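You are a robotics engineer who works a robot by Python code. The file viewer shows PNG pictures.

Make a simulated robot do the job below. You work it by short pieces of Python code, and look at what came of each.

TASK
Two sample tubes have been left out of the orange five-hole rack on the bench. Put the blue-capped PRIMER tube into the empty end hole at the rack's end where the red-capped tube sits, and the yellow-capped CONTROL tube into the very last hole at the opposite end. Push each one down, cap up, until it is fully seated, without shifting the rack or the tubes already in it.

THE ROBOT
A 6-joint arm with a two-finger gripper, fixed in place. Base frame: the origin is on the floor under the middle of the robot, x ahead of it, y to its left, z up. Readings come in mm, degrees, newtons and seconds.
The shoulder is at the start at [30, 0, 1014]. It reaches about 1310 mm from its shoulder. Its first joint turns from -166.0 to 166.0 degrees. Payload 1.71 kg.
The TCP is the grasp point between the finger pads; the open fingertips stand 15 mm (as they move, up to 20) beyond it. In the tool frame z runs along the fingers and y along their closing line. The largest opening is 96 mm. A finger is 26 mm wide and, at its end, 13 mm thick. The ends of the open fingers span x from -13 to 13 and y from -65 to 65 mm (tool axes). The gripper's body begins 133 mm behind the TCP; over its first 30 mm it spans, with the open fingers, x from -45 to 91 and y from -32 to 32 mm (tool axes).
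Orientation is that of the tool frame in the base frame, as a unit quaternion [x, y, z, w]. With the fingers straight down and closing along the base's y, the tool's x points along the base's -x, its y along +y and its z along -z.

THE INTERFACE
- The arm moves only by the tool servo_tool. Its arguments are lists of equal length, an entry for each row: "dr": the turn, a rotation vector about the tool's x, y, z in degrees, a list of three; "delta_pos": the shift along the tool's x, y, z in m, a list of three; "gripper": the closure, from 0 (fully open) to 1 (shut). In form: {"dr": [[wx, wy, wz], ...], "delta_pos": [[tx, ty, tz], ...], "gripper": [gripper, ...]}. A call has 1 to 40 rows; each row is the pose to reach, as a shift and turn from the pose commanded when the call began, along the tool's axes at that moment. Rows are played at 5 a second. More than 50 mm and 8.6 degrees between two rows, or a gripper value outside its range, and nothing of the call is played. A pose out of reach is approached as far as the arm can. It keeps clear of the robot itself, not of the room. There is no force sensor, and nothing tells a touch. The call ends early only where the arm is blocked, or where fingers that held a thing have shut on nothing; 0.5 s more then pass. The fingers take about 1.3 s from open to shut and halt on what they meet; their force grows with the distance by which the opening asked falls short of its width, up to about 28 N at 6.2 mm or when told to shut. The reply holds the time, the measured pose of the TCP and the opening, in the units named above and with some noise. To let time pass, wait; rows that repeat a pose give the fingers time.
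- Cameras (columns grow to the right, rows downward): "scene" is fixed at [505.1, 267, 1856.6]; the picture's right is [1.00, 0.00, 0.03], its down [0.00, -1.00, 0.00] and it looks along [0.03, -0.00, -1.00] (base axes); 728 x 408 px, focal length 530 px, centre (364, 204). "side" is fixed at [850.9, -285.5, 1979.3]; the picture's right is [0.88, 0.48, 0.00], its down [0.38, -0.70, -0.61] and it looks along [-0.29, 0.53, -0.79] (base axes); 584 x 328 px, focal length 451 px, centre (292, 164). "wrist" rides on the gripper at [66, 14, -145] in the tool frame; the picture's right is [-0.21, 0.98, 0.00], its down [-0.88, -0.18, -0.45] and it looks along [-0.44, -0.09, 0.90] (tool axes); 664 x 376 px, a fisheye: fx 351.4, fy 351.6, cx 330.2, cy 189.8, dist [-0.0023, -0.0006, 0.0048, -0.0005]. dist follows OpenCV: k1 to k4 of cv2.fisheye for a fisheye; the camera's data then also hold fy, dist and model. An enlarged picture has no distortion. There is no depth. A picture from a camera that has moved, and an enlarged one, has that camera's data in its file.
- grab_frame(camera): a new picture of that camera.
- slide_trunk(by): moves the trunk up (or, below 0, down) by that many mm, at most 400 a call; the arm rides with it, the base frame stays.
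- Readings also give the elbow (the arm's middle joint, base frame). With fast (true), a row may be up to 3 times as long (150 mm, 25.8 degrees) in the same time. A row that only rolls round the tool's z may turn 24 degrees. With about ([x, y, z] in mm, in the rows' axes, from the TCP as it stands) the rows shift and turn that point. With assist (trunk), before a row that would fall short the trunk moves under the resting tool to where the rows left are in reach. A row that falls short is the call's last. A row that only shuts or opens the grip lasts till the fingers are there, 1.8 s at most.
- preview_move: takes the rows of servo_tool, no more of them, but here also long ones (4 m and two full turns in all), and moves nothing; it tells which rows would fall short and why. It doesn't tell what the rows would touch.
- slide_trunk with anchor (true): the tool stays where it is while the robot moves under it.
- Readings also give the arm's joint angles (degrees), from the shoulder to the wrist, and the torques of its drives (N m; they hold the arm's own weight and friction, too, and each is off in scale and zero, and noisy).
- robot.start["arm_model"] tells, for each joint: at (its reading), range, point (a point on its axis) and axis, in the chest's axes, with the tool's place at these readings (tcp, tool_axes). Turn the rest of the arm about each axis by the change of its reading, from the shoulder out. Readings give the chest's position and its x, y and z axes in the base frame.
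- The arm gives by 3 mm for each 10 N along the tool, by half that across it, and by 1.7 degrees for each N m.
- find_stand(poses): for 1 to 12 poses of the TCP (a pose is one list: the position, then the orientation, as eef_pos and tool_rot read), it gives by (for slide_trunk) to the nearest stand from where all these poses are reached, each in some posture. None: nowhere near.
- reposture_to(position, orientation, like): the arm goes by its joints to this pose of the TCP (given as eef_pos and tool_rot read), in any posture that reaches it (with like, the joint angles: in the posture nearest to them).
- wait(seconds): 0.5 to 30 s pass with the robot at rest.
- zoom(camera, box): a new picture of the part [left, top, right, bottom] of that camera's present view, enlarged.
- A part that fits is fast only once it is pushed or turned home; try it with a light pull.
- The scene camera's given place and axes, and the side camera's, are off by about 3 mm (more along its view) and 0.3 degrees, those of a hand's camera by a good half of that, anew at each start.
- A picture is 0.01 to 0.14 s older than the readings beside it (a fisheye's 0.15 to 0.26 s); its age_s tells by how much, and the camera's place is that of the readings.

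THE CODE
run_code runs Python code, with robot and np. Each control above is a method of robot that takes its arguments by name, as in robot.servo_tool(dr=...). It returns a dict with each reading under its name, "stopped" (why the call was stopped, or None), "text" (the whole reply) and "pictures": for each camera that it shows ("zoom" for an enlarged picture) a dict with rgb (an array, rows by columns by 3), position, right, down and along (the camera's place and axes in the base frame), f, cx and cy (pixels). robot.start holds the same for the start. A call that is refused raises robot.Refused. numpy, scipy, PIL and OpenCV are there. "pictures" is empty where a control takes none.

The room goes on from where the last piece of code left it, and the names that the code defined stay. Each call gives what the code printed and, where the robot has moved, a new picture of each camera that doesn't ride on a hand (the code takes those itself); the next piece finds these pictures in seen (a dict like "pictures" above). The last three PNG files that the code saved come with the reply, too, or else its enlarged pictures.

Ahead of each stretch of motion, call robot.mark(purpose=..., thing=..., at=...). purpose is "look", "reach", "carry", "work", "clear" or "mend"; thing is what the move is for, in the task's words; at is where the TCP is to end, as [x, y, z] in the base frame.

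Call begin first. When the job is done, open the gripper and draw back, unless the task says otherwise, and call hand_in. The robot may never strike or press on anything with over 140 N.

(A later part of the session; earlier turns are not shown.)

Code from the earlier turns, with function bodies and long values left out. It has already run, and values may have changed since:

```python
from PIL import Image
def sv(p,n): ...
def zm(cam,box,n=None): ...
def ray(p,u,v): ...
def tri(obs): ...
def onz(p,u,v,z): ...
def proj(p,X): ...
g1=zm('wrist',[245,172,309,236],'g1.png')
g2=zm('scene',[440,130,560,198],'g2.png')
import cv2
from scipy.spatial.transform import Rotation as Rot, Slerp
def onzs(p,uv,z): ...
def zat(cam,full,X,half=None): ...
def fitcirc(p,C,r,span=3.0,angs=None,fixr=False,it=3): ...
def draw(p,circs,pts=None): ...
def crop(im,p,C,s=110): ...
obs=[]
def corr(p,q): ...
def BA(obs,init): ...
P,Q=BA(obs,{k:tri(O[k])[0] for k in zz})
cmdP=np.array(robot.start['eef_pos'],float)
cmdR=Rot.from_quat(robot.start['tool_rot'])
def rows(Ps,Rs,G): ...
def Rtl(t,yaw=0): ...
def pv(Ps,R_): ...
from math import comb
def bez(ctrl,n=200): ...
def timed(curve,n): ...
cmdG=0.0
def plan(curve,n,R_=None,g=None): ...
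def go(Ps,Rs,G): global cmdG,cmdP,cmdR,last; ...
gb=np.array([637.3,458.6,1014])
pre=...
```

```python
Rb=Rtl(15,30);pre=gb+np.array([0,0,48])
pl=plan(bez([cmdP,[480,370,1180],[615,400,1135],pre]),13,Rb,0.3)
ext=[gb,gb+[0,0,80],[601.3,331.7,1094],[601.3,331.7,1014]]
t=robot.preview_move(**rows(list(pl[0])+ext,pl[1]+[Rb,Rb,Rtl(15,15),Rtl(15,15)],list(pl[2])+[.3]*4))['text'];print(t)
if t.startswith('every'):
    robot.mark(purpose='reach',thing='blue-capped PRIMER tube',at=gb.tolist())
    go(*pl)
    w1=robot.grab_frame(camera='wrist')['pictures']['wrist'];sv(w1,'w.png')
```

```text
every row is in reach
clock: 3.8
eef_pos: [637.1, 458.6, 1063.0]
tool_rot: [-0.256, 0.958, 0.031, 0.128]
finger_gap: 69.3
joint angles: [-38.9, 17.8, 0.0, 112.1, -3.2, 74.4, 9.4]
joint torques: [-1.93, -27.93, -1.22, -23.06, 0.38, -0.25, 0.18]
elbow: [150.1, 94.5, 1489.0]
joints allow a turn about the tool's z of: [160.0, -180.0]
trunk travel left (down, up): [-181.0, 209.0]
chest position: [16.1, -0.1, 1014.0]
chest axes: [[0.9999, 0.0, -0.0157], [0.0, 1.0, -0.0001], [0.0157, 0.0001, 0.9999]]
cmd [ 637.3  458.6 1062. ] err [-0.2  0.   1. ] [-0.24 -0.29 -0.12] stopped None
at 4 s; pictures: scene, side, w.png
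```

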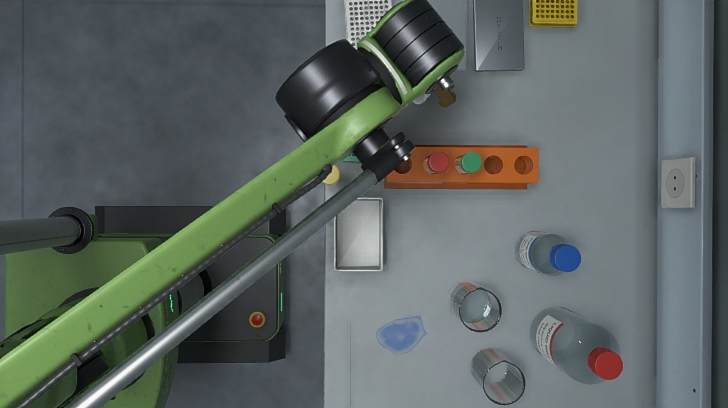

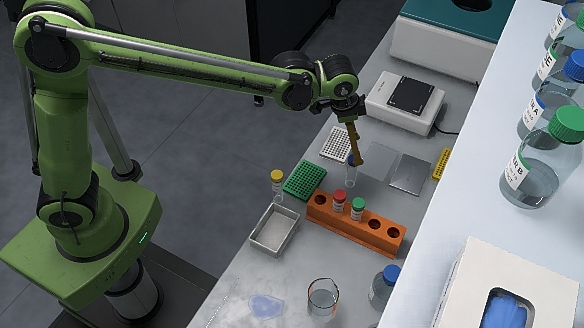

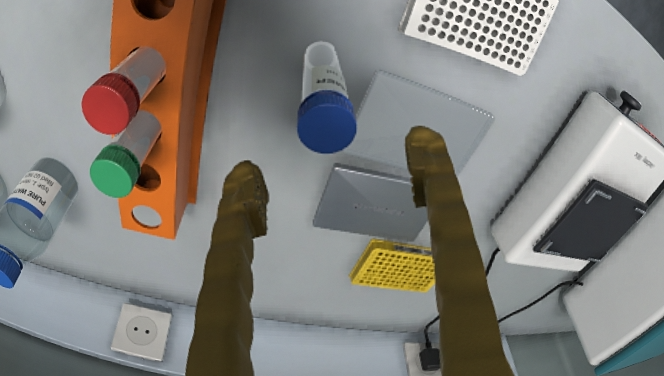

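```python
def addobs(full,keys,half={}):
    tl=[];new=[]
    for k in keys:
        p=zat('wrist',full,P[k],half.get(k,70))
        pc=corr(p,Q['wrist'])
        C,r,_,res=fitcirc(pc,P[k],16.2,span=2.5)
        print(k,C.round(2),round(r,2),round(res,2),p['position'])
        new.append((k,'wrist',p,proj(pc,C)[0]));tl.append(crop(draw(pc,[(C,r)]),pc,C,200))
    Image.fromarray(np.hstack(tl)).save('t.png');return new
new=addobs(w1,['blue','red','green','h5'])
P2,Q2=BA(obs+new,P)
wb=zm('wrist',[260,25,400,165],'wb.png')
```

```text
blue [ 634.51  458.83 1022.91] 16.25 0.04 [ 541.1  420.9 1187.2]
red [ 651.11  331.75 1026.64] 16.29 0.09 [ 541.1  420.9 1187.2]
green [ 703.11  331.87 1026.79] 16.3 0.12 [ 541.1  420.9 1187.2]
h5 [807.05 332.05 963.97] 16.43 0.08 [ 541.1  420.9 1187.2]
yel [ 479.41  310.44 1023.  ] [1.1  1.08 1.95]
blue [ 635.47  457.13 1022.98] [1.15 1.05 1.95]
red [ 651.47  330.66 1026.89] [1.17 1.06 1.89]
green [ 703.3   330.57 1026.92] [1.26 1.08 1.89]
h1 [599.78 330.46 964.28] [1.17 1.09 2.06]
h5 [806.85 330.66 964.26] [1.5  1.16 2.06]
cost 6.375352011531602 
 [[-0.25  0.97  0.57 -0.1   0.11 -0.27]
 [-0.46 -0.07  4.33  0.07 -0.08 -0.1 ]
 [-1.36 -0.16  0.83  0.05 -0.09  0.05]]
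at 4 s; pictures: t.png, wb.png
```

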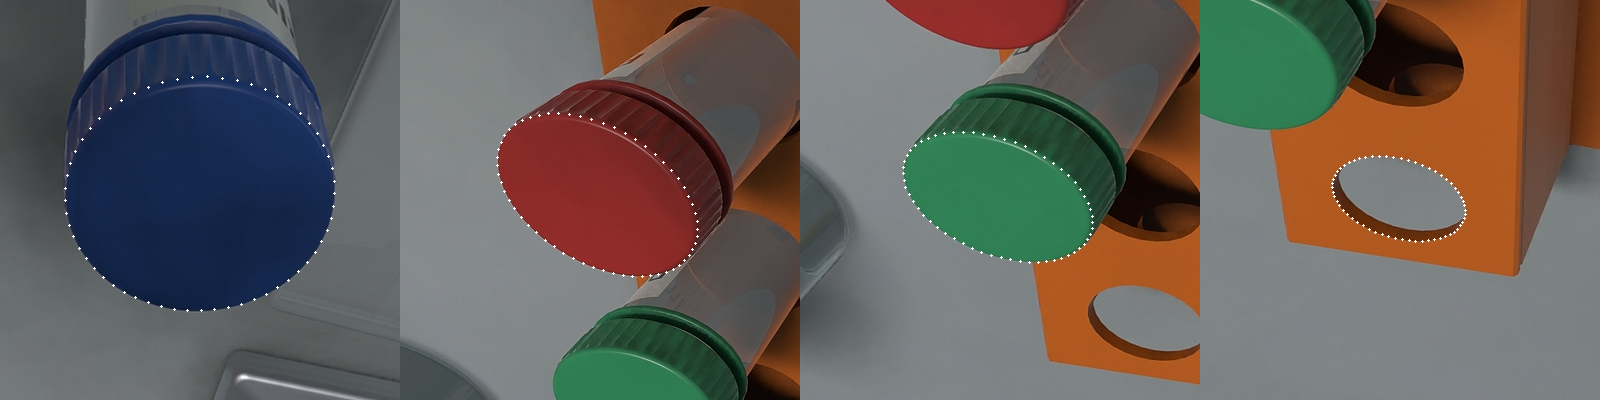

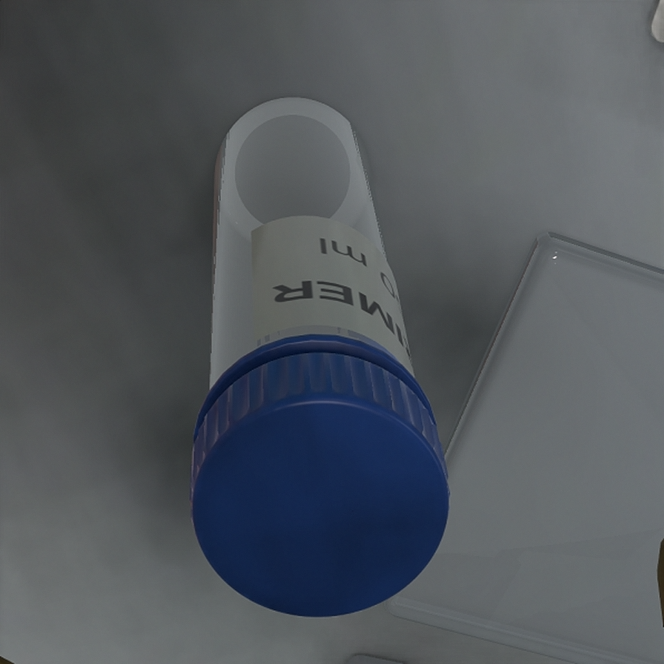

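```python
fl=zm('wrist',[200,150,300,250],'fl.png');fr=zm('wrist',[380,118,480,218],'fr.png')
sz=zm('side',[310,130,400,190],'sz.png')
```

```text
at 4 s; pictures: fl.png, fr.png, sz.png
```

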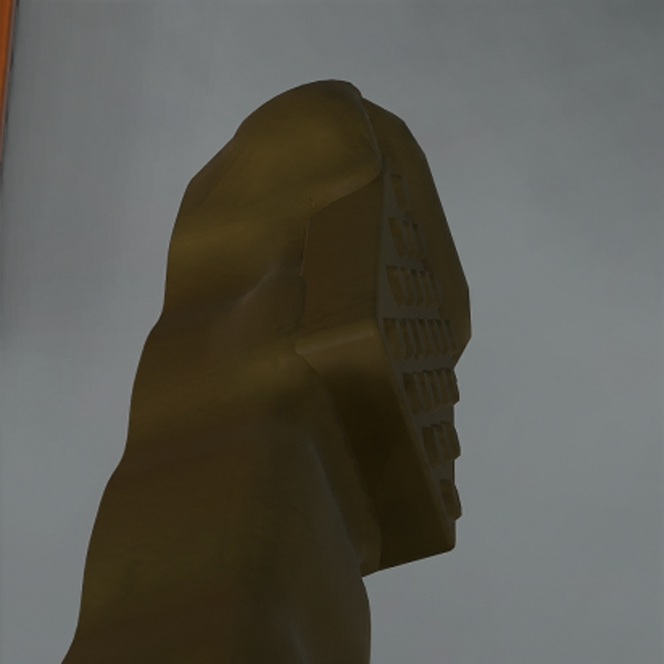

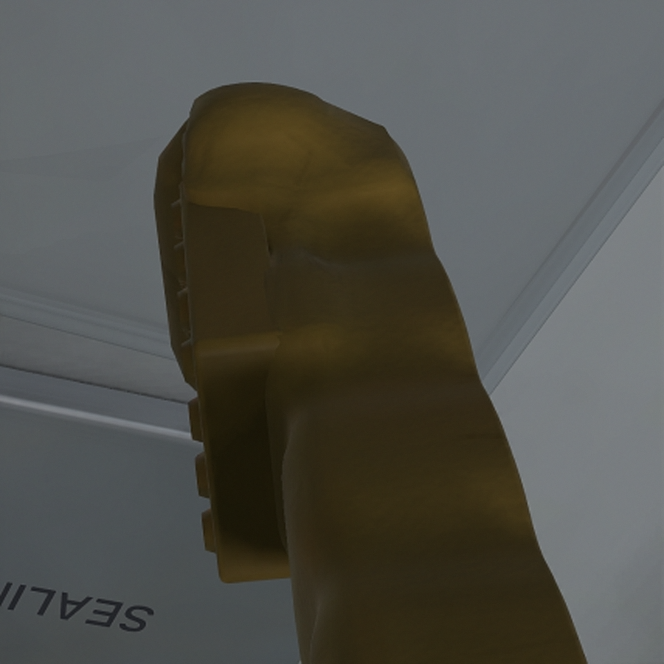

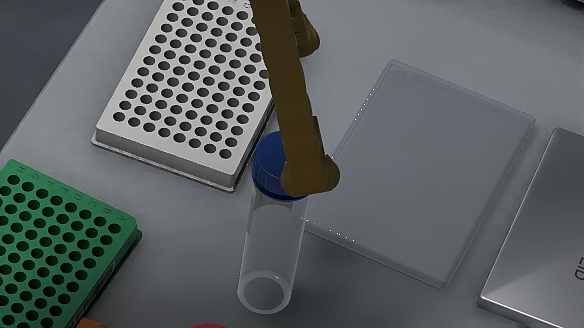

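```python
def tool(X,r=None):
    r=r or last
    return Rot.from_quat(r['tool_rot']).inv().apply(np.array(X)-np.array(r['eef_pos']))
for nm,q in (('raw',np.zeros(6)),('Q2',Q2['wrist'])):
  for (ul,vl),(ur,vr) in (((455,549),(220,584)),((377,320),(195,343))):
    o,d1=ray(corr(fl,q),ul,vl);o2,d2=ray(corr(fr,q),ur,vr)
    Rm=Rot.from_quat(last['tool_rot']).inv();o=tool(o);d1=Rm.apply(d1);d2=Rm.apply(d2);d1/=d1[2];d2/=d2[2]
    for gap in (69.3,72):
        s=gap/(d2[1]-d1[1]);print(nm,gap,(o+s*d1).round(1),(o+s*d2).round(1))
  print('cap',onz(corr(new[0][2],q),*new[0][3],1023),tool(onz(corr(new[0][2],q),*new[0][3],1023)).round(1))
  for z in (900,903,906): print('base',onz(corr(wb,q),292,171,z))
```

```text
raw 69.3 [-16.3 -32.9 -11.8] [-16.3  36.4 -11.8]
raw 72 [-19.5 -34.7  -6.6] [-19.5  37.3  -6.6]
raw 69.3 [  3.3 -32.7 -11.9] [  3.5  36.6 -11.9]
raw 72 [  0.9 -34.5  -6.7] [ 1.1 37.5 -6.7]
cap [ 634.5  458.8 1023. ] [12.5  1.7 38. ]
base [635.4 458.9 900. ]
base [634.4 458.5 903. ]
base [633.4 458.1 906. ]
Q2 69.3 [-16.  -34.5 -10.9] [-16.1  34.8 -10.9]
Q2 72 [-19.2 -36.3  -5.7] [-19.3  35.7  -5.7]
Q2 69.3 [  3.6 -34.3 -11.1] [  3.7  35.  -11.1]
Q2 72 [  1.2 -36.1  -5.8] [ 1.3 35.9 -5.8]
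cap [ 634.7  457.2 1023. ] [13.1  0.2 37.9]
base [635.7 457.3 900. ]
base [634.7 456.9 903. ]
base [633.7 456.5 906. ]
at 4 s; pictures: none, as the robot has not moved
```

```python
obs+=new;P,Q=P2,Q2
gb=np.array([635.1,457.2,1013.0])
robot.mark(purpose='reach',thing='blue-capped PRIMER tube',at=gb.tolist())
Ps,Rs,G=plan(bez([cmdP,gb+[0,0,20],gb]),6,Rb,0.45)
go(list(Ps)+[gb],Rs+[Rb],list(G)+[1.0])
w2=robot.grab_frame(camera='wrist')['pictures']['wrist'];sv(w2,'w.png')
wb2=zm('wrist',[250,40,430,220],'wb.png');sz2=zm('side',[310,135,400,195],'sz.png')
```

```text
clock: 6.1
eef_pos: [634.8, 458.1, 1015.1]
tool_rot: [-0.255, 0.958, 0.033, 0.126]
finger_gap: 30.5
joint angles: [-38.8, 20.1, 0.0, 117.9, -2.9, 74.6, 9.3]
joint torques: [-2.04, -27.21, -0.64, -21.99, 0.21, -0.3, 0.03]
elbow: [162.5, 105.7, 1482.5]
joints allow a turn about the tool's z of: [160.0, -180.0]
trunk travel left (down, up): [-181.0, 209.0]
chest position: [16.0, 0.0, 1014.0]
chest axes: [[0.9999, 0.0, -0.0157], [0.0, 1.0, -0.0002], [0.0157, 0.0002, 0.9999]]
cmd [ 635.1  457.2 1013. ] err [-0.3  0.9  2.1] [-0.07 -0.   -0.2 ] stopped None
at 6 s; pictures: scene, side, w.png, wb.png, sz.png
```

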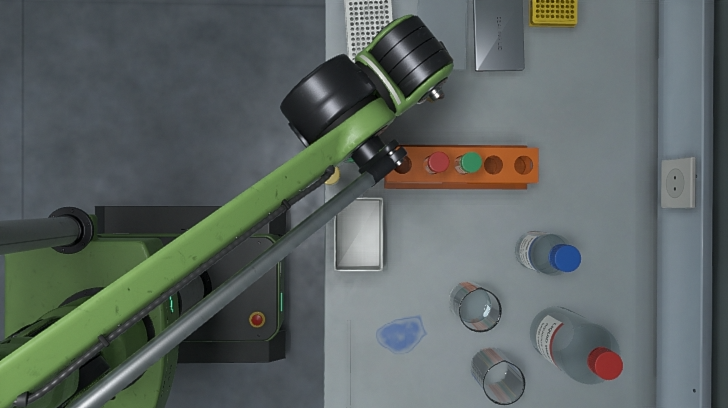

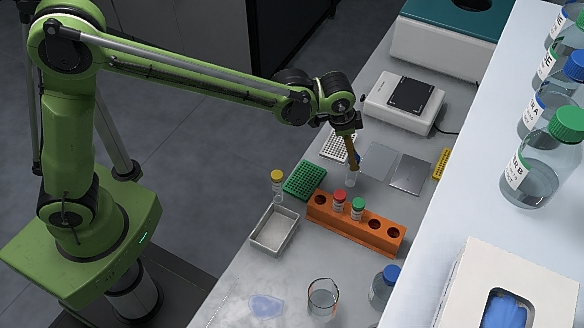

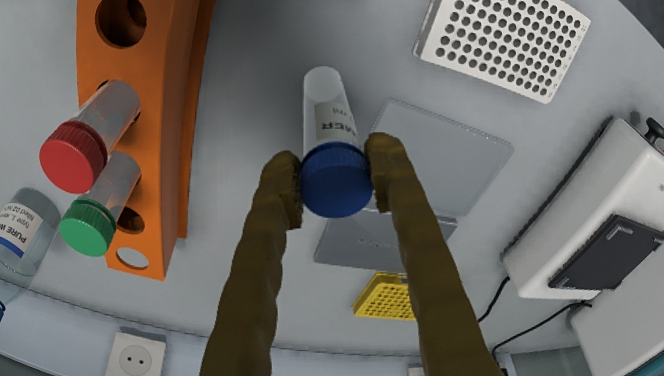

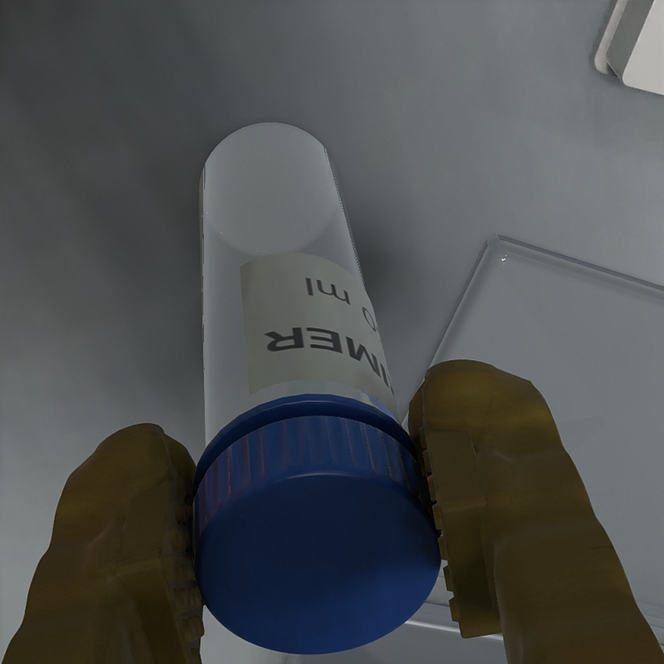

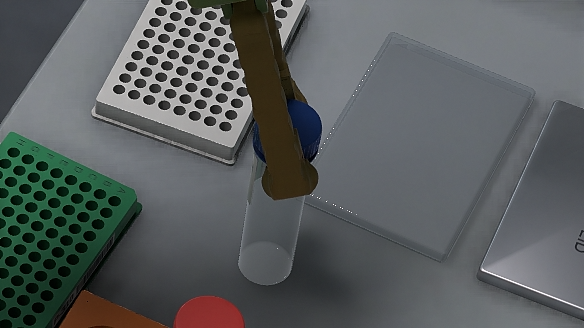

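```python
pc=corr(wb2,Q['wrist'])
Cc,rc,_,rs=fitcirc(pc,onz(pc,320,562,1023),16.2,span=1.5);print('cap',Cc,rc,rs,tool(Cc))
Cb,rb,_,rs=fitcirc(pc,onz(pc,268,189,903),14,span=1.5);print('base',Cb,rb,rs,tool(Cb))
Image.fromarray(draw(pc,[(Cc,rc),(Cb,rb)])).save('t2.png')
pc0=corr(wb,Q['wrist'])
C0,r0,_,rs=fitcirc(pc0,onz(pc0,292,171,903),14,span=1.5,angs=np.arange(120,300,4));print('base before',C0,r0,rs)
C0,r0,_,rs=fitcirc(pc0,onz(pc0,292,171,903),11,span=1.5);print('base before inner',C0,r0,rs)
for s_,uv in ((sz,(264,292)),(sz2,(266,263))):
    ps=corr(s_,Q['side']);C1,r1,_,rs=fitcirc(ps,onz(ps,*uv,903),14,span=1.5);print('side base',C1,r1,rs)
new=addobs(w2,['red','green','h5','h1'],{'h1':50})
P2,Q2=BA(obs+new,P)
```

```text
cap [ 633.80008727  460.89357306 1023.        ] 16.223619002748993 0.13270574263190227 [-2.54454305  2.91291367 -7.50027403]
base [636.0018582  459.80717576 903.        ] 14.488502055045108 0.1316856523379082 [ 27.12905581   0.99975396 108.78319601]
base before [634.62432926 456.795312   903.        ] 13.109050422155471 0.1620128323160568
base before inner [635.37890583 457.20824349 903.        ] 10.771631136672104 0.029884926246221966
side base [634.96981906 459.14205811 903.        ] 14.280087548516203 0.16303412165081266
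side base [635.03426283 460.18238521 903.        ] 14.217312833082646 0.1292942952226026
red [ 650.78  333.11 1026.89] 16.14 0.12 [ 538.7  420.9 1139.6]
green [ 702.17  333.27 1026.92] 16.21 0.16 [ 538.7  420.9 1139.6]
h5 [805.25 333.36 964.26] 16.23 0.07 [ 538.7  420.9 1139.6]
h1 [599.11 332.84 964.28] 16.3 0.03 [ 538.7  420.9 1139.6]
yel [ 478.5   310.67 1022.32] [1.04 1.02 1.72]
blue [ 634.7   457.61 1022.31] [1.02 0.96 1.72]
red [ 650.8   331.04 1026.23] [1.05 1.01 1.68]
green [ 702.69  331.03 1026.17] [1.1  1.03 1.68]
h1 [598.97 330.87 963.3 ] [1.05 1.02 1.79]
h5 [806.33 331.25 963.27] [1.28 1.1  1.79]
cost 15.858029615908546 
 [[-0.44  1.05  0.17 -0.08  0.07 -0.31]
 [-0.49 -0.24  3.83  0.07 -0.11 -0.13]
 [-1.81 -0.8   0.36  0.09 -0.02  0.06]]
at 6 s; pictures: t2.png, t.png
```

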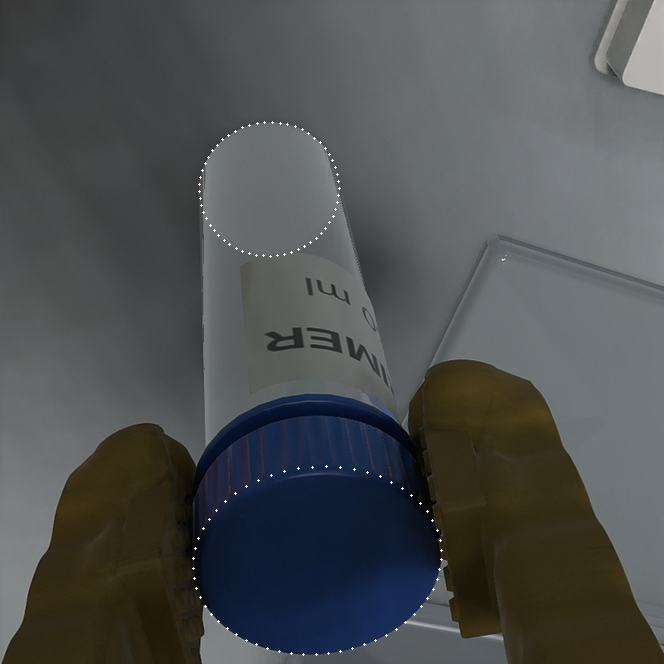

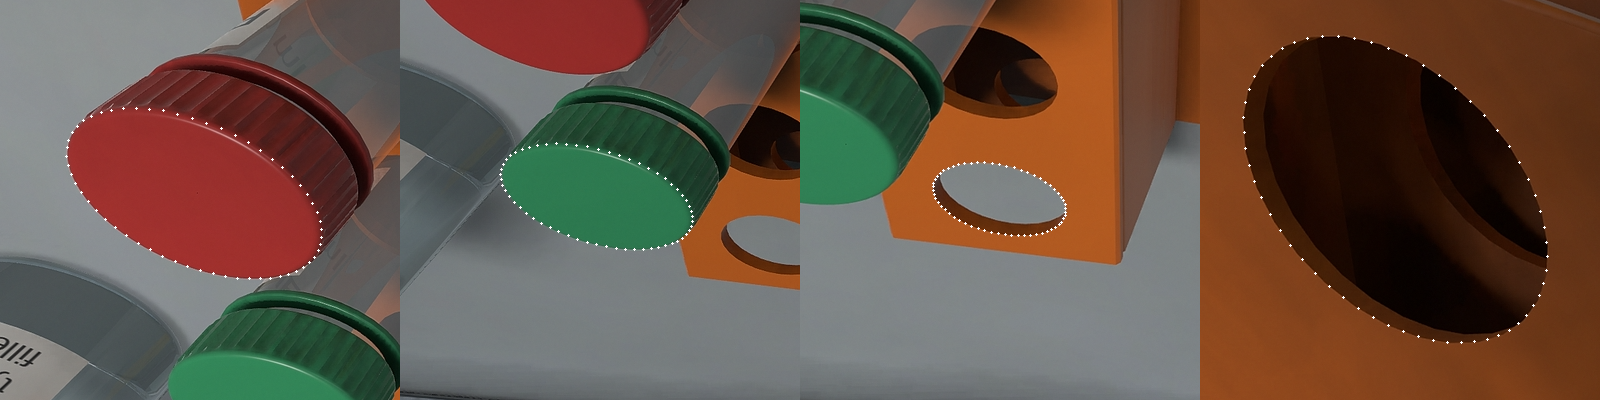

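```python
newg=new
R0=Rtl(15,0)
hov=np.array([598.6,330.3,1087.0])
pl=plan(bez([cmdP,cmdP+[0,0,85],cmdP+[-3,-25,105],hov+[4,25,25],hov]),13,R0,1.0)
print(pl[0].round(0))
t=robot.preview_move(**rows(*pl))['text'];print(t)
if t.startswith('every'):
    robot.mark(purpose='carry',thing='blue-capped PRIMER tube',at=[599,330.5,1018])
    go(*pl)
    w3=robot.grab_frame(camera='wrist')['pictures']['wrist'];sv(w3,'w.png')
    wb3=zm('wrist',[250,40,430,220],'wb.png');sz3=zm('side',[280,160,376,214],'sz.png')
```

```text
[[ 635.  457. 1016.]
 [ 635.  457. 1025.]
 [ 635.  456. 1038.]
 [ 634.  453. 1056.]
 [ 633.  446. 1076.]
 [ 629.  432. 1094.]
 [ 622.  411. 1104.]
 [ 615.  389. 1106.]
 [ 609.  368. 1104.]
 [ 604.  351. 1099.]
 [ 601.  339. 1094.]
 [ 599.  332. 1089.]
 [ 599.  330. 1087.]]
every row is in reach
clock: 9.0
eef_pos: [597.0, 329.9, 1089.7]
tool_rot: [-0.002, 0.991, -0.002, 0.132]
finger_gap: 30.5
joint angles: [-34.4, 6.3, 0.0, 111.5, -9.4, 77.0, 35.2]
joint torques: [-2.48, -20.52, -1.12, -23.42, 0.19, -0.26, 0.02]
elbow: [73.3, 31.1, 1508.1]
joints allow a turn about the tool's z of: [130.0, -200.0]
trunk travel left (down, up): [-181.0, 209.0]
chest position: [15.9, -0.1, 1014.0]
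chest axes: [[0.9999, 0.0, -0.0156], [0.0, 1.0, 0.0], [0.0156, 0.0, 0.9999]]
cmd [ 598.6  330.3 1087. ] err [-1.6 -0.4  2.7] [-0.26 -0.17  0.2 ] stopped None
at 9 s; pictures: scene, side, w.png, wb.png, sz.png
```

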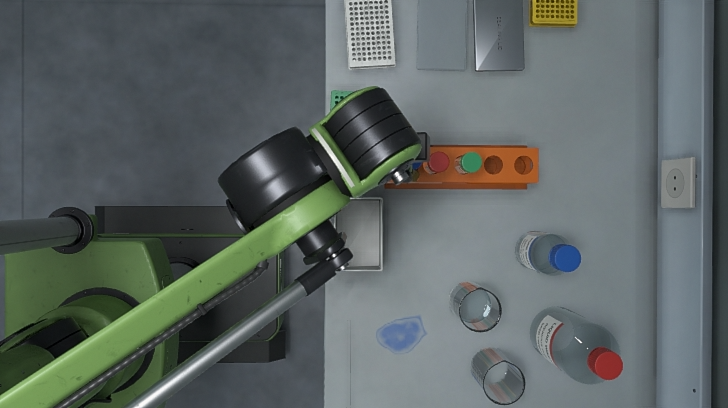

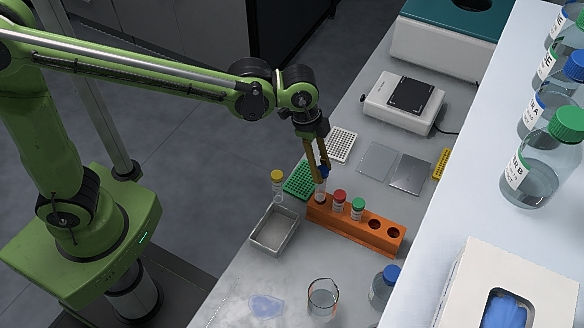

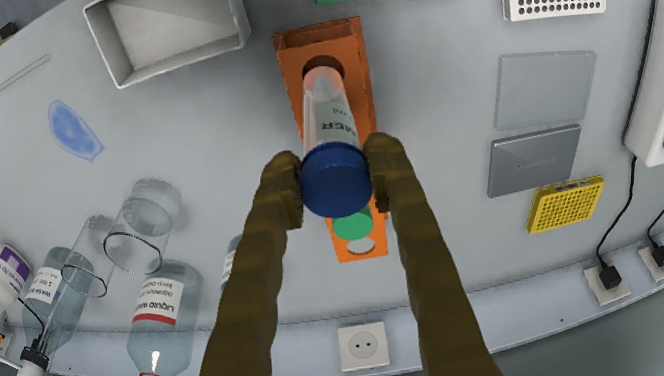

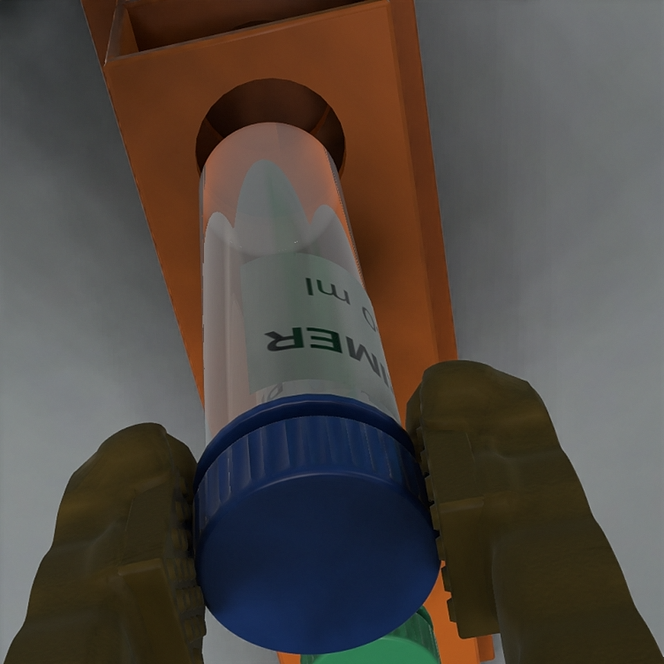

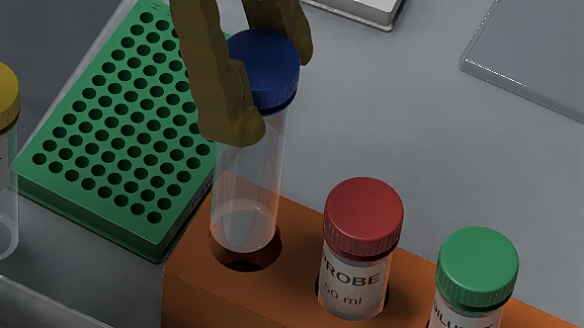

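```python
pw=corr(wb3,Q['wrist']);ps=corr(sz3,Q['side'])
zh=964.0;zb=903+1089.7-1015.1
Hw,rh,_,rs=fitcirc(pw,onz(pw,270,149,zh),16.35,span=2,angs=np.arange(80,280,3));print('hole w',Hw.round(2),rh,rs)
Hs,rhs,_,rs=fitcirc(ps,P['h1']*[1,1,0]+[0,0,zh],16.35,span=1.5,angs=np.arange(215,400,3));print('hole s',Hs.round(2),rhs,rs)
for dz in (-2,0,2):
    Bw,rb,_,rs1=fitcirc(pw,onz(pw,268,189,zb+dz),14.4,span=1.0,angs=np.arange(95,265,3),fixr=True)
    Bs,rbs,_,rs2=fitcirc(ps,onz(ps,243,226,zb+dz),14.4,span=1.5,angs=np.arange(215,395,3),fixr=True)
    Cw,rc,_,rs3=fitcirc(pw,onz(pw,320,562,zb+dz+120),16.2,span=1.5)
    Cs,rcs,_,rs4=fitcirc(ps,onz(ps,260,59,zb+dz+120),16.1,span=1.5,angs=np.arange(-20,170,3),fixr=True)
    print(dz,'bottom-hole w',(Bw-Hw).round(2),'s',(Bs-Hs).round(2),'cap-hole w',(Cw-Hw).round(2),round(rc,2),'s',(Cs-Hs).round(2))
    if dz==0:
        Image.fromarray(draw(pw,[(Hw,rh),(Bw,rb),(Cw,rc)])).save('t1.png');Image.fromarray(cv2.resize(draw(ps,[(Hs,rhs),(Bs,rbs),(Cs,rcs)]),None,fx=2,fy=2)).save('t2.png')
# lower plate
pg=corr(g1,Q['wrist'])
top=onz(pg,148,357,964.3);print(top)
o,dd=ray(pg,193,264);print('lower plate',o+dd*(top[0]-o[0])/dd[0])
o,dd=ray(pg,156,235);print('base plate',o+dd*(top[0]-o[0])/dd[0])
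pg=corr(g2,Q['scene'])
for z in (920,924,928):
    print(z,fitcirc(pg,onz(pg,462,214,z),16,span=2,angs=np.arange(-50,50,2))[:2],onz(pg,517,216,z))
```

```text
hole w [596.49 328.03 964.  ] 16.022484103841638 0.029914048806610083
hole s [599.73 330.49 964.  ] 16.228957195575106 0.08987441725103729
-2 bottom-hole w [ 2.77 -1.25 11.6 ] s [-1.96 -0.06 11.6 ] cap-hole w [  1.89   1.34 131.6 ] 16.14 s [ -1.16   0.21 131.6 ]
0 bottom-hole w [ 2.03 -1.16 13.6 ] s [-1.47 -1.27 13.6 ] cap-hole w [1.100e-01 1.550e+00 1.336e+02] 15.87 s [ -0.57  -1.23 133.6 ]
2 bottom-hole w [ 1.3  -1.05 15.6 ] s [-1.   -2.47 15.6 ] cap-hole w [ -1.7    1.78 135.6 ] 15.61 s [-2.000e-02 -2.660e+00  1.356e+02]
[574.2 301.8 964.3]
lower plate [574.2        303.22877398 926.92601419]
base plate [574.2        291.75020267 909.12158932]
920 (array([808.95504727, 331.13722316, 920.        ]), np.float64(16.405813255244876)) [825.2 332.4 920. ]
924 (array([807.64658968, 330.86167424, 924.        ]), np.float64(16.343032227333122)) [823.8 332.1 924. ]
928 (array([806.33728956, 330.58342917, 928.        ]), np.float64(16.28111446641714)) [822.4 331.8 928. ]
at 9 s; pictures: t1.png, t2.png
```

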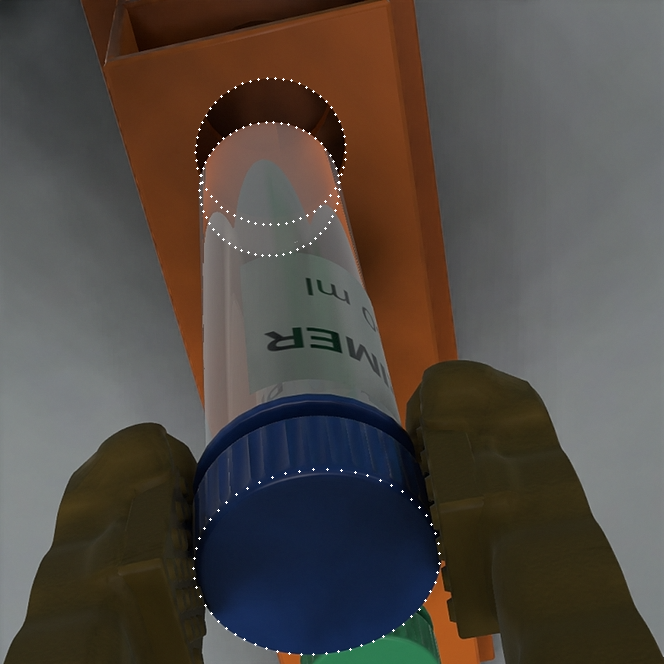

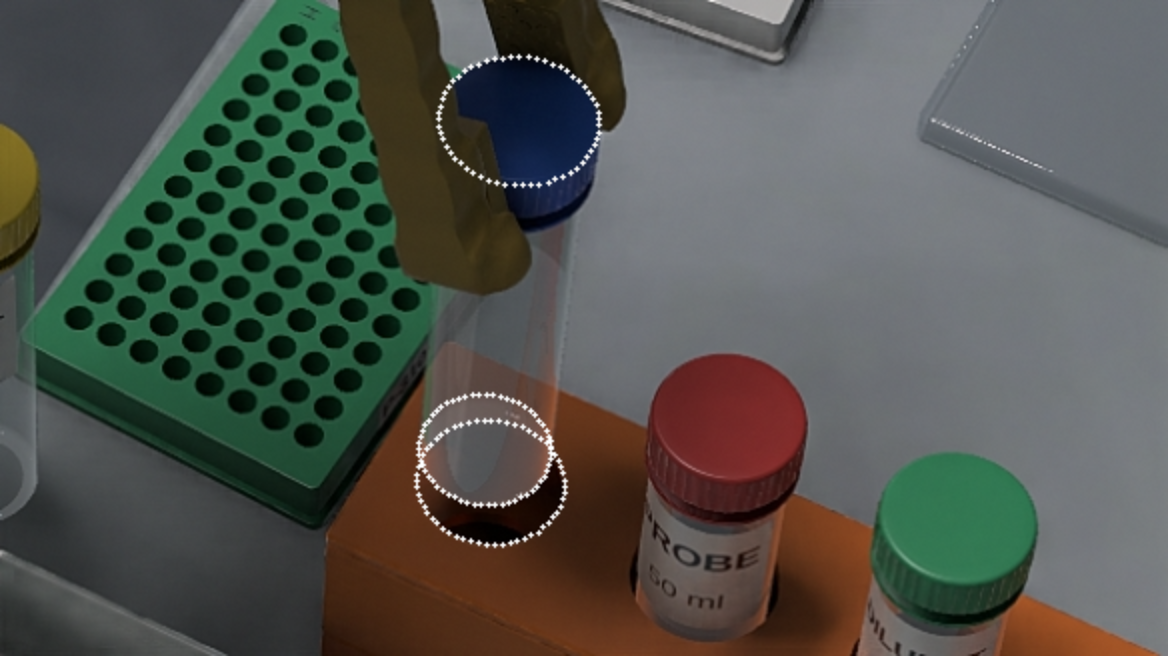

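```python
import time
time.sleep(1.0)
r=robot.grab_frame(camera='wrist');print(r.keys(),r['text']);w3=r['pictures']['wrist'];print(w3['position'],wb3['position'],w3['along'],wb3['along'])
wb3=zm('wrist',[250,40,430,220]);sz3=zm('side',[280,160,376,214])
print(wb3['position'],wb3['along'])
pw=corr(wb3,Q['wrist']);ps=corr(sz3,Q['side'])
Hw,rh,_,rs=fitcirc(pw,onz(pw,270,149,zh),16.35,span=3,angs=np.arange(80,280,3));print('hole w',Hw.round(2),rh,rs)
Hs,rhs,_,rs=fitcirc(ps,P['h1']*[1,1,0]+[0,0,zh],16.35,span=1.5,angs=np.arange(215,400,3));print('hole s',Hs.round(2),rhs,rs)
for dz in (-4,-2,0,2):
    Bw,rb,_,rs1=fitcirc(pw,onz(pw,268,189,zb+dz),14.4,span=1.0,angs=np.arange(95,265,3),fixr=True)
    Bs,rbs,_,rs2=fitcirc(ps,onz(ps,243,226,zb+dz),14.4,span=2.5,angs=np.arange(215,395,3),fixr=True)
    Cw,rc,_,rs3=fitcirc(pw,onz(pw,320,562,zb+dz+120),16.2,span=1.5)
    Cs,rcs,_,rs4=fitcirc(ps,onz(ps,260,59,zb+dz+120),16.1,span=2.5,angs=np.arange(-20,170,3),fixr=True)
    print(dz,'bottom-hole w',(Bw-Hw).round(2),'s',(Bs-Hs).round(2),'cap-hole w',(Cw-Hw).round(2),round(rc,2),'s',(Cs-Hs).round(2))
    if dz==0:
        Image.fromarray(draw(pw,[(Hw,rh),(Bw,rb),(Cw,rc)])).save('t1.png');Image.fromarray(cv2.resize(draw(ps,[(Hs,rhs),(Bs,rbs),(Cs,rcs)]),None,fx=2,fy=2)).save('t2.png')
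```

```text
dict_keys(['stopped', 'text', 'taken', 'pictures']) taken
[ 495.1  342.8 1212.5] [ 495.1  342.8 1212.5] [ 0.6524 -0.0934 -0.7521] [ 0.6524 -0.0934 -0.7521]
[ 495.1  342.8 1212.5] [ 0.6524 -0.0934 -0.7521]
hole w [596.48 328.04 964.  ] 16.024647445387405 0.03621261035167933
hole s [599.75 330.5  964.  ] 16.223854312552064 0.08181900931488251
-4 bottom-hole w [ 3.52 -1.33  9.6 ] s [-2.47  1.12  9.6 ] cap-hole w [  3.72   1.11 129.6 ] 16.39 s [ -1.74   1.63 129.6 ]
-2 bottom-hole w [ 2.77 -1.25 11.6 ] s [-1.98 -0.08 11.6 ] cap-hole w [  1.95   1.31 131.6 ] 16.11 s [ -1.17   0.21 131.6 ]
0 bottom-hole w [ 2.04 -1.16 13.6 ] s [-1.5  -1.28 13.6 ] cap-hole w [  0.18   1.52 133.6 ] 15.83 s [ -0.6   -1.23 133.6 ]
2 bottom-hole w [ 1.31 -1.06 15.6 ] s [-1.02 -2.48 15.6 ] cap-hole w [ -1.61   1.73 135.6 ] 15.55 s [-5.000e-02 -2.670e+00  1.356e+02]
at 9 s; pictures: t1.png, t2.png
```

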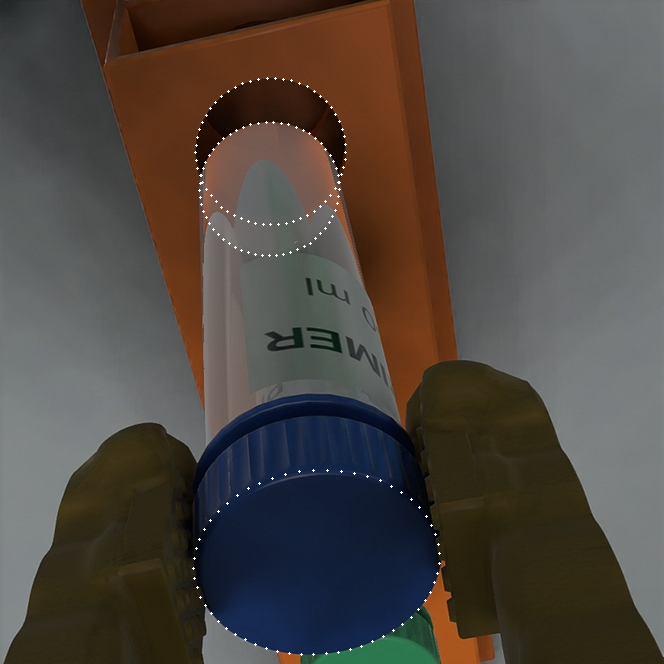

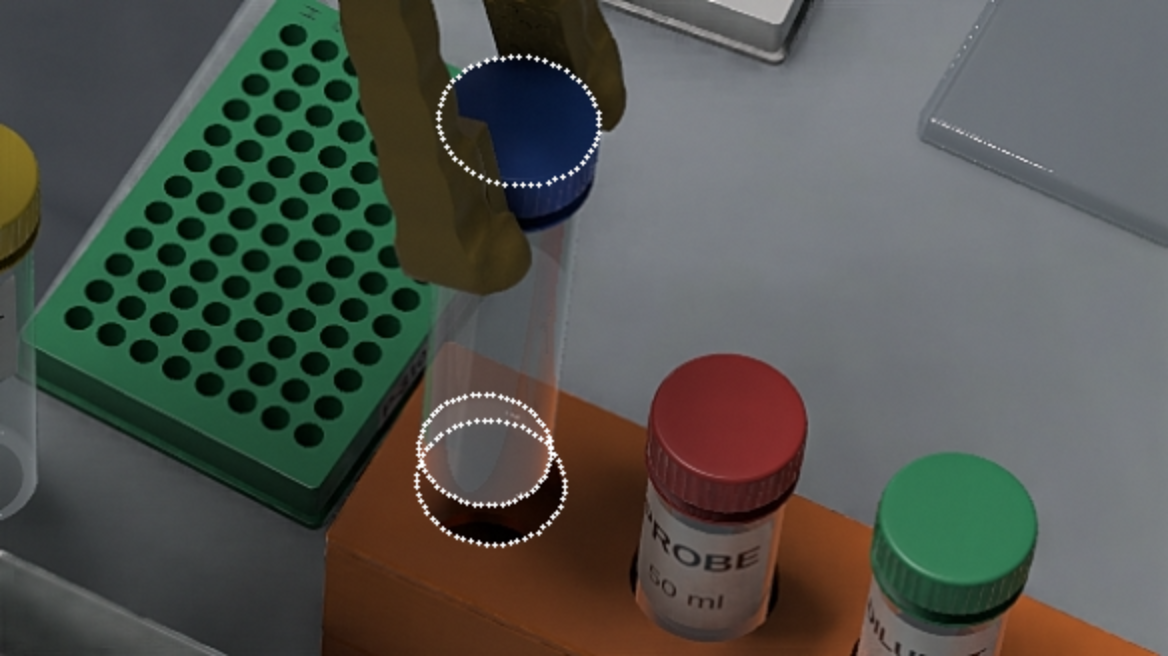

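```python
last=robot.wait(seconds=0.5);print(last['text'])
w3=robot.grab_frame(camera='wrist')['pictures']['wrist']
wb3=zm('wrist',[250,40,430,220]);sz3=zm('side',[280,160,376,214])
print(wb3['position'],wb3['along'])
zb=903+last['eef_pos'][2]-1015.1
pw=corr(wb3,Q['wrist']);ps=corr(sz3,Q['side'])
Hw,rh,_,rs=fitcirc(pw,onz(pw,270,149,zh),16.35,span=4,angs=np.arange(80,280,3));print('hole w',Hw.round(2),rh,rs)
Hs,rhs,_,rs=fitcirc(ps,P['h1']*[1,1,0]+[0,0,zh],16.35,span=1.5,angs=np.arange(215,400,3));print('hole s',Hs.round(2),rhs,rs)
for dz in (-4,-2,0,2,4):
    Bw,rb,_,rs1=fitcirc(pw,onz(pw,268,189,zb+dz),14.4,span=1.0,angs=np.arange(95,265,3),fixr=True)
    Bs,rbs,_,rs2=fitcirc(ps,onz(ps,243,226,zb+dz),14.4,span=3,angs=np.arange(215,395,3),fixr=True)
    Cw,rc,_,rs3=fitcirc(pw,onz(pw,320,562,zb+dz+120),16.2,span=1.5)
    Cs,rcs,_,rs4=fitcirc(ps,onz(ps,260,59,zb+dz+120),16.1,span=3,angs=np.arange(-20,170,3),fixr=True)
    print(dz,'bottom-hole w',(Bw-Hw).round(2),'s',(Bs-Hs).round(2),'cap-hole w',(Cw-Hw).round(2),round(rc,2),'s',(Cs-Hs).round(2))
    if dz==0:
        Image.fromarray(draw(pw,[(Hw,rh),(Bw,rb),(Cw,rc)])).save('t1.png');Image.fromarray(cv2.resize(draw(ps,[(Hs,rhs),(Bs,rbs),(Cs,rcs)]),None,fx=2,fy=2)).save('t2.png')
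```

```text
clock: 9.5
eef_pos: [597.1, 330.2, 1089.8]
tool_rot: [-0.003, 0.991, -0.003, 0.131]
finger_gap: 30.5
joint angles: [-34.4, 6.4, 0.0, 111.5, -9.4, 77.1, 35.2]
joint torques: [-1.3, -20.34, -1.34, -22.96, 0.25, -0.25, 0.08]
elbow: [77.5, 31.1, 1510.1]
trunk travel left (down, up): [-181.0, 209.0]
chest position: [16.0, -0.1, 1014.0]
chest axes: [[0.9999, 0.0, -0.0156], [0.0, 1.0, -0.0001], [0.0156, 0.0001, 0.9999]]
[ 495.2  343.1 1212.5] [ 0.6521 -0.094  -0.7523]
hole w [597.71 330.44 964.  ] 16.194509487257196 0.045768980146274174
hole s [599.75 330.47 964.  ] 16.210198414839155 0.08727207304643514
-4 bottom-hole w [ 2.24 -3.65  9.7 ] s [-2.41  1.28  9.7 ] cap-hole w [  2.37  -1.05 129.7 ] 16.41 s [ -1.53   1.98 129.7 ]
-2 bottom-hole w [ 1.49 -3.56 11.7 ] s [-1.94  0.1  11.7 ] cap-hole w [  0.59  -0.84 131.7 ] 16.13 s [ -0.99   0.54 131.7 ]
0 bottom-hole w [ 0.76 -3.47 13.7 ] s [-1.46 -1.11 13.7 ] cap-hole w [ -1.19  -0.64 133.7 ] 15.86 s [ -0.41  -0.89 133.7 ]
2 bottom-hole w [ 0.03 -3.35 15.7 ] s [-0.98 -2.29 15.7 ] cap-hole w [ -2.96  -0.42 135.7 ] 15.58 s [  0.15  -2.34 135.7 ]
4 bottom-hole w [-0.7  -3.24 17.7 ] s [-0.51 -3.48 17.7 ] cap-hole w [ -4.69  -0.23 137.7 ] 15.27 s [  0.71  -3.78 137.7 ]
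at 10 s; pictures: scene, side, t1.png, t2.png
```

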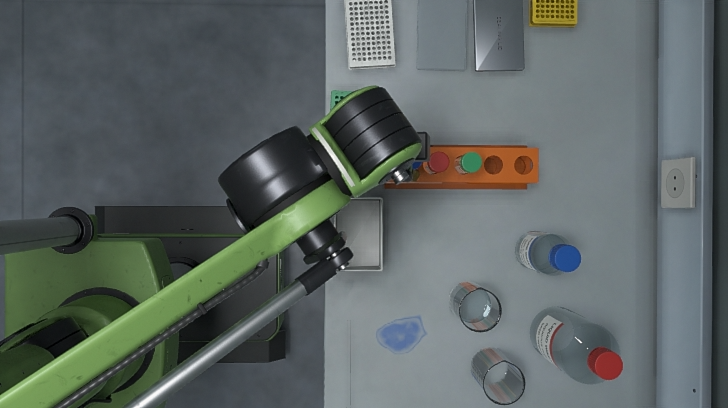

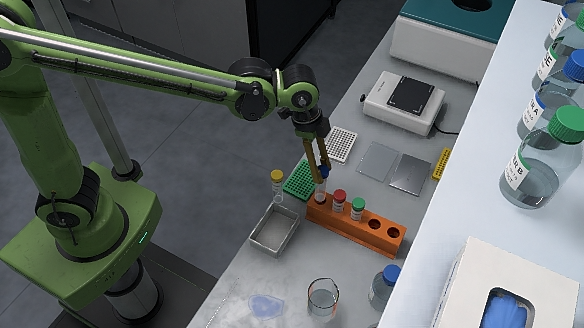

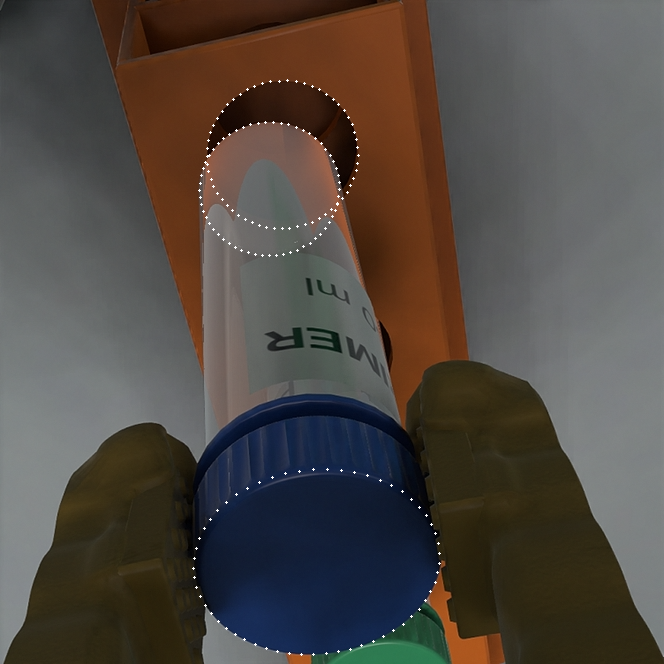

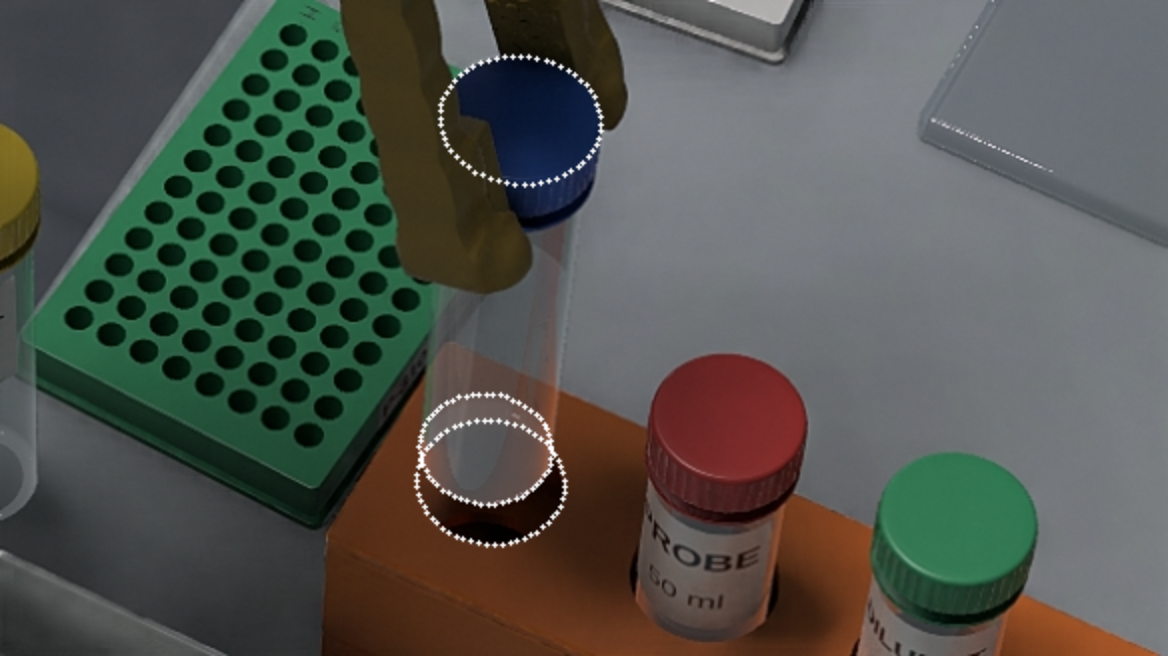

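```python
R1=Rot.from_euler('x',1.15,degrees=True)*cmdR
tg=cmdP+[0.7,0.7,-11]
robot.mark(purpose='carry',thing='blue-capped PRIMER tube',at=[599.3,331,1018])
go(*plan(bez([cmdP,tg]),3,R1,1.0))
last=robot.wait(seconds=0.5);print(last['eef_pos'],last['tool_rot'])
def meas(hk,zb,sbox,bpix=(268,189),cpix=(320,562),dzs=(-2,0,2,4)):
    global pw,ps
    pw=corr(zm('wrist',[250,40,430,220],'wb.png'),Q['wrist']);ps=corr(zm('side',sbox),Q['side'])
    H0=P[hk]*[1,1,0]+[0,0,zh]
    Hw,rh,_,rs=fitcirc(pw,H0+[-1.5,0,0],16.25,span=2,angs=np.arange(100,260,3),fixr=True);print('hole w',Hw.round(2),rh,rs)
    Hs,rhs,_,rs=fitcirc(ps,H0,16.25,span=1.0,angs=np.arange(225,390,3),fixr=True);print('hole s',Hs.round(2),rhs,rs)
    for dz in dzs:
        Bw,rb,_,rs1=fitcirc(pw,onz(pw,*bpix,zb+dz),14.4,span=0.8,angs=np.arange(95,265,3),fixr=True)
        Bs,rbs,_,rs2=fitcirc(ps,onz(ps,*proj(ps,[H0[0],H0[1],zb+3])[0],zb+dz),14.4,span=1.5,angs=np.arange(225,385,3),fixr=True)
        Cw,rc,_,rs3=fitcirc(pw,onz(pw,*cpix,zb+dz+120),16.2,span=1.5)
        Cs,rcs,_,rs4=fitcirc(ps,onz(ps,*proj(ps,[H0[0],H0[1],zb+120])[0],zb+dz+120),16.1,span=3,angs=np.arange(-20,170,3),fixr=True)
        print(dz,'bottom-hole w',(Bw-Hw).round(2),'s',(Bs-Hs).round(2),'cap-hole w',(Cw-Hw).round(2),round(rc,2),'s',(Cs-Hs).round(2))
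        if dz==0:
            Image.fromarray(draw(pw,[(Hw,rh),(Bw,rb),(Cw,rc)])).save('t1.png');Image.fromarray(cv2.resize(draw(ps,[(Hs,rhs),(Bs,rbs),(Cs,rcs)]),None,fx=2,fy=2)).save('t2.png')
meas('h1',903+last['eef_pos'][2]-1015.1,[280,160,376,214])
```

```text
clock: 10.5
eef_pos: [598.0, 331.6, 1077.0]
tool_rot: [-0.002, 0.991, 0.008, 0.13]
finger_gap: 30.5
joint angles: [-34.1, 6.7, 0.0, 113.1, -8.3, 76.4, 35.0]
joint torques: [-1.34, -21.26, -0.57, -23.21, 0.21, -0.25, 0.11]
elbow: [79.3, 34.3, 1509.1]
joints allow a turn about the tool's z of: [130.0, -200.0]
trunk travel left (down, up): [-181.0, 209.0]
chest position: [16.1, -0.1, 1013.9]
chest axes: [[0.9999, 0.0, -0.0158], [0.0, 1.0, -0.0001], [0.0158, 0.0001, 0.9999]]
cmd [ 599.3  331.  1076. ] err [-1.3  0.6  1. ] [-0.27  0.05  0.35] stopped None
[597.9, 331.5, 1077.3] [-0.002, 0.991, 0.008, 0.13]
hole w [599.15 330.26 964.  ] 16.25 0.0274047888817055
hole s [599.69 330.55 964.  ] 16.25 0.10279586942991514
-2 bottom-hole w [ 1.39  0.8  -0.8 ] s [-2.17  4.54 -0.8 ] cap-hole w [  1.15   1.1  119.2 ] 16.22 s [ -1.19   2.9  119.2 ]
0 bottom-hole w [0.65 0.88 1.2 ] s [-1.69  3.35  1.2 ] cap-hole w [ -0.61   1.27 121.2 ] 15.93 s [ -0.61   1.47 121.2 ]
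2 bottom-hole w [-0.08  0.95  3.2 ] s [-1.23  2.16  3.2 ] cap-hole w [ -2.42   1.41 123.2 ] 15.68 s [-3.000e-02  4.000e-02  1.232e+02]
4 bottom-hole w [-0.79  1.03  5.2 ] s [-0.76  0.97  5.2 ] cap-hole w [ -3.94   1.57 125.2 ] 15.25 s [  0.51  -1.38 125.2 ]
at 11 s; pictures: scene, side, wb.png, t1.png, t2.png
```

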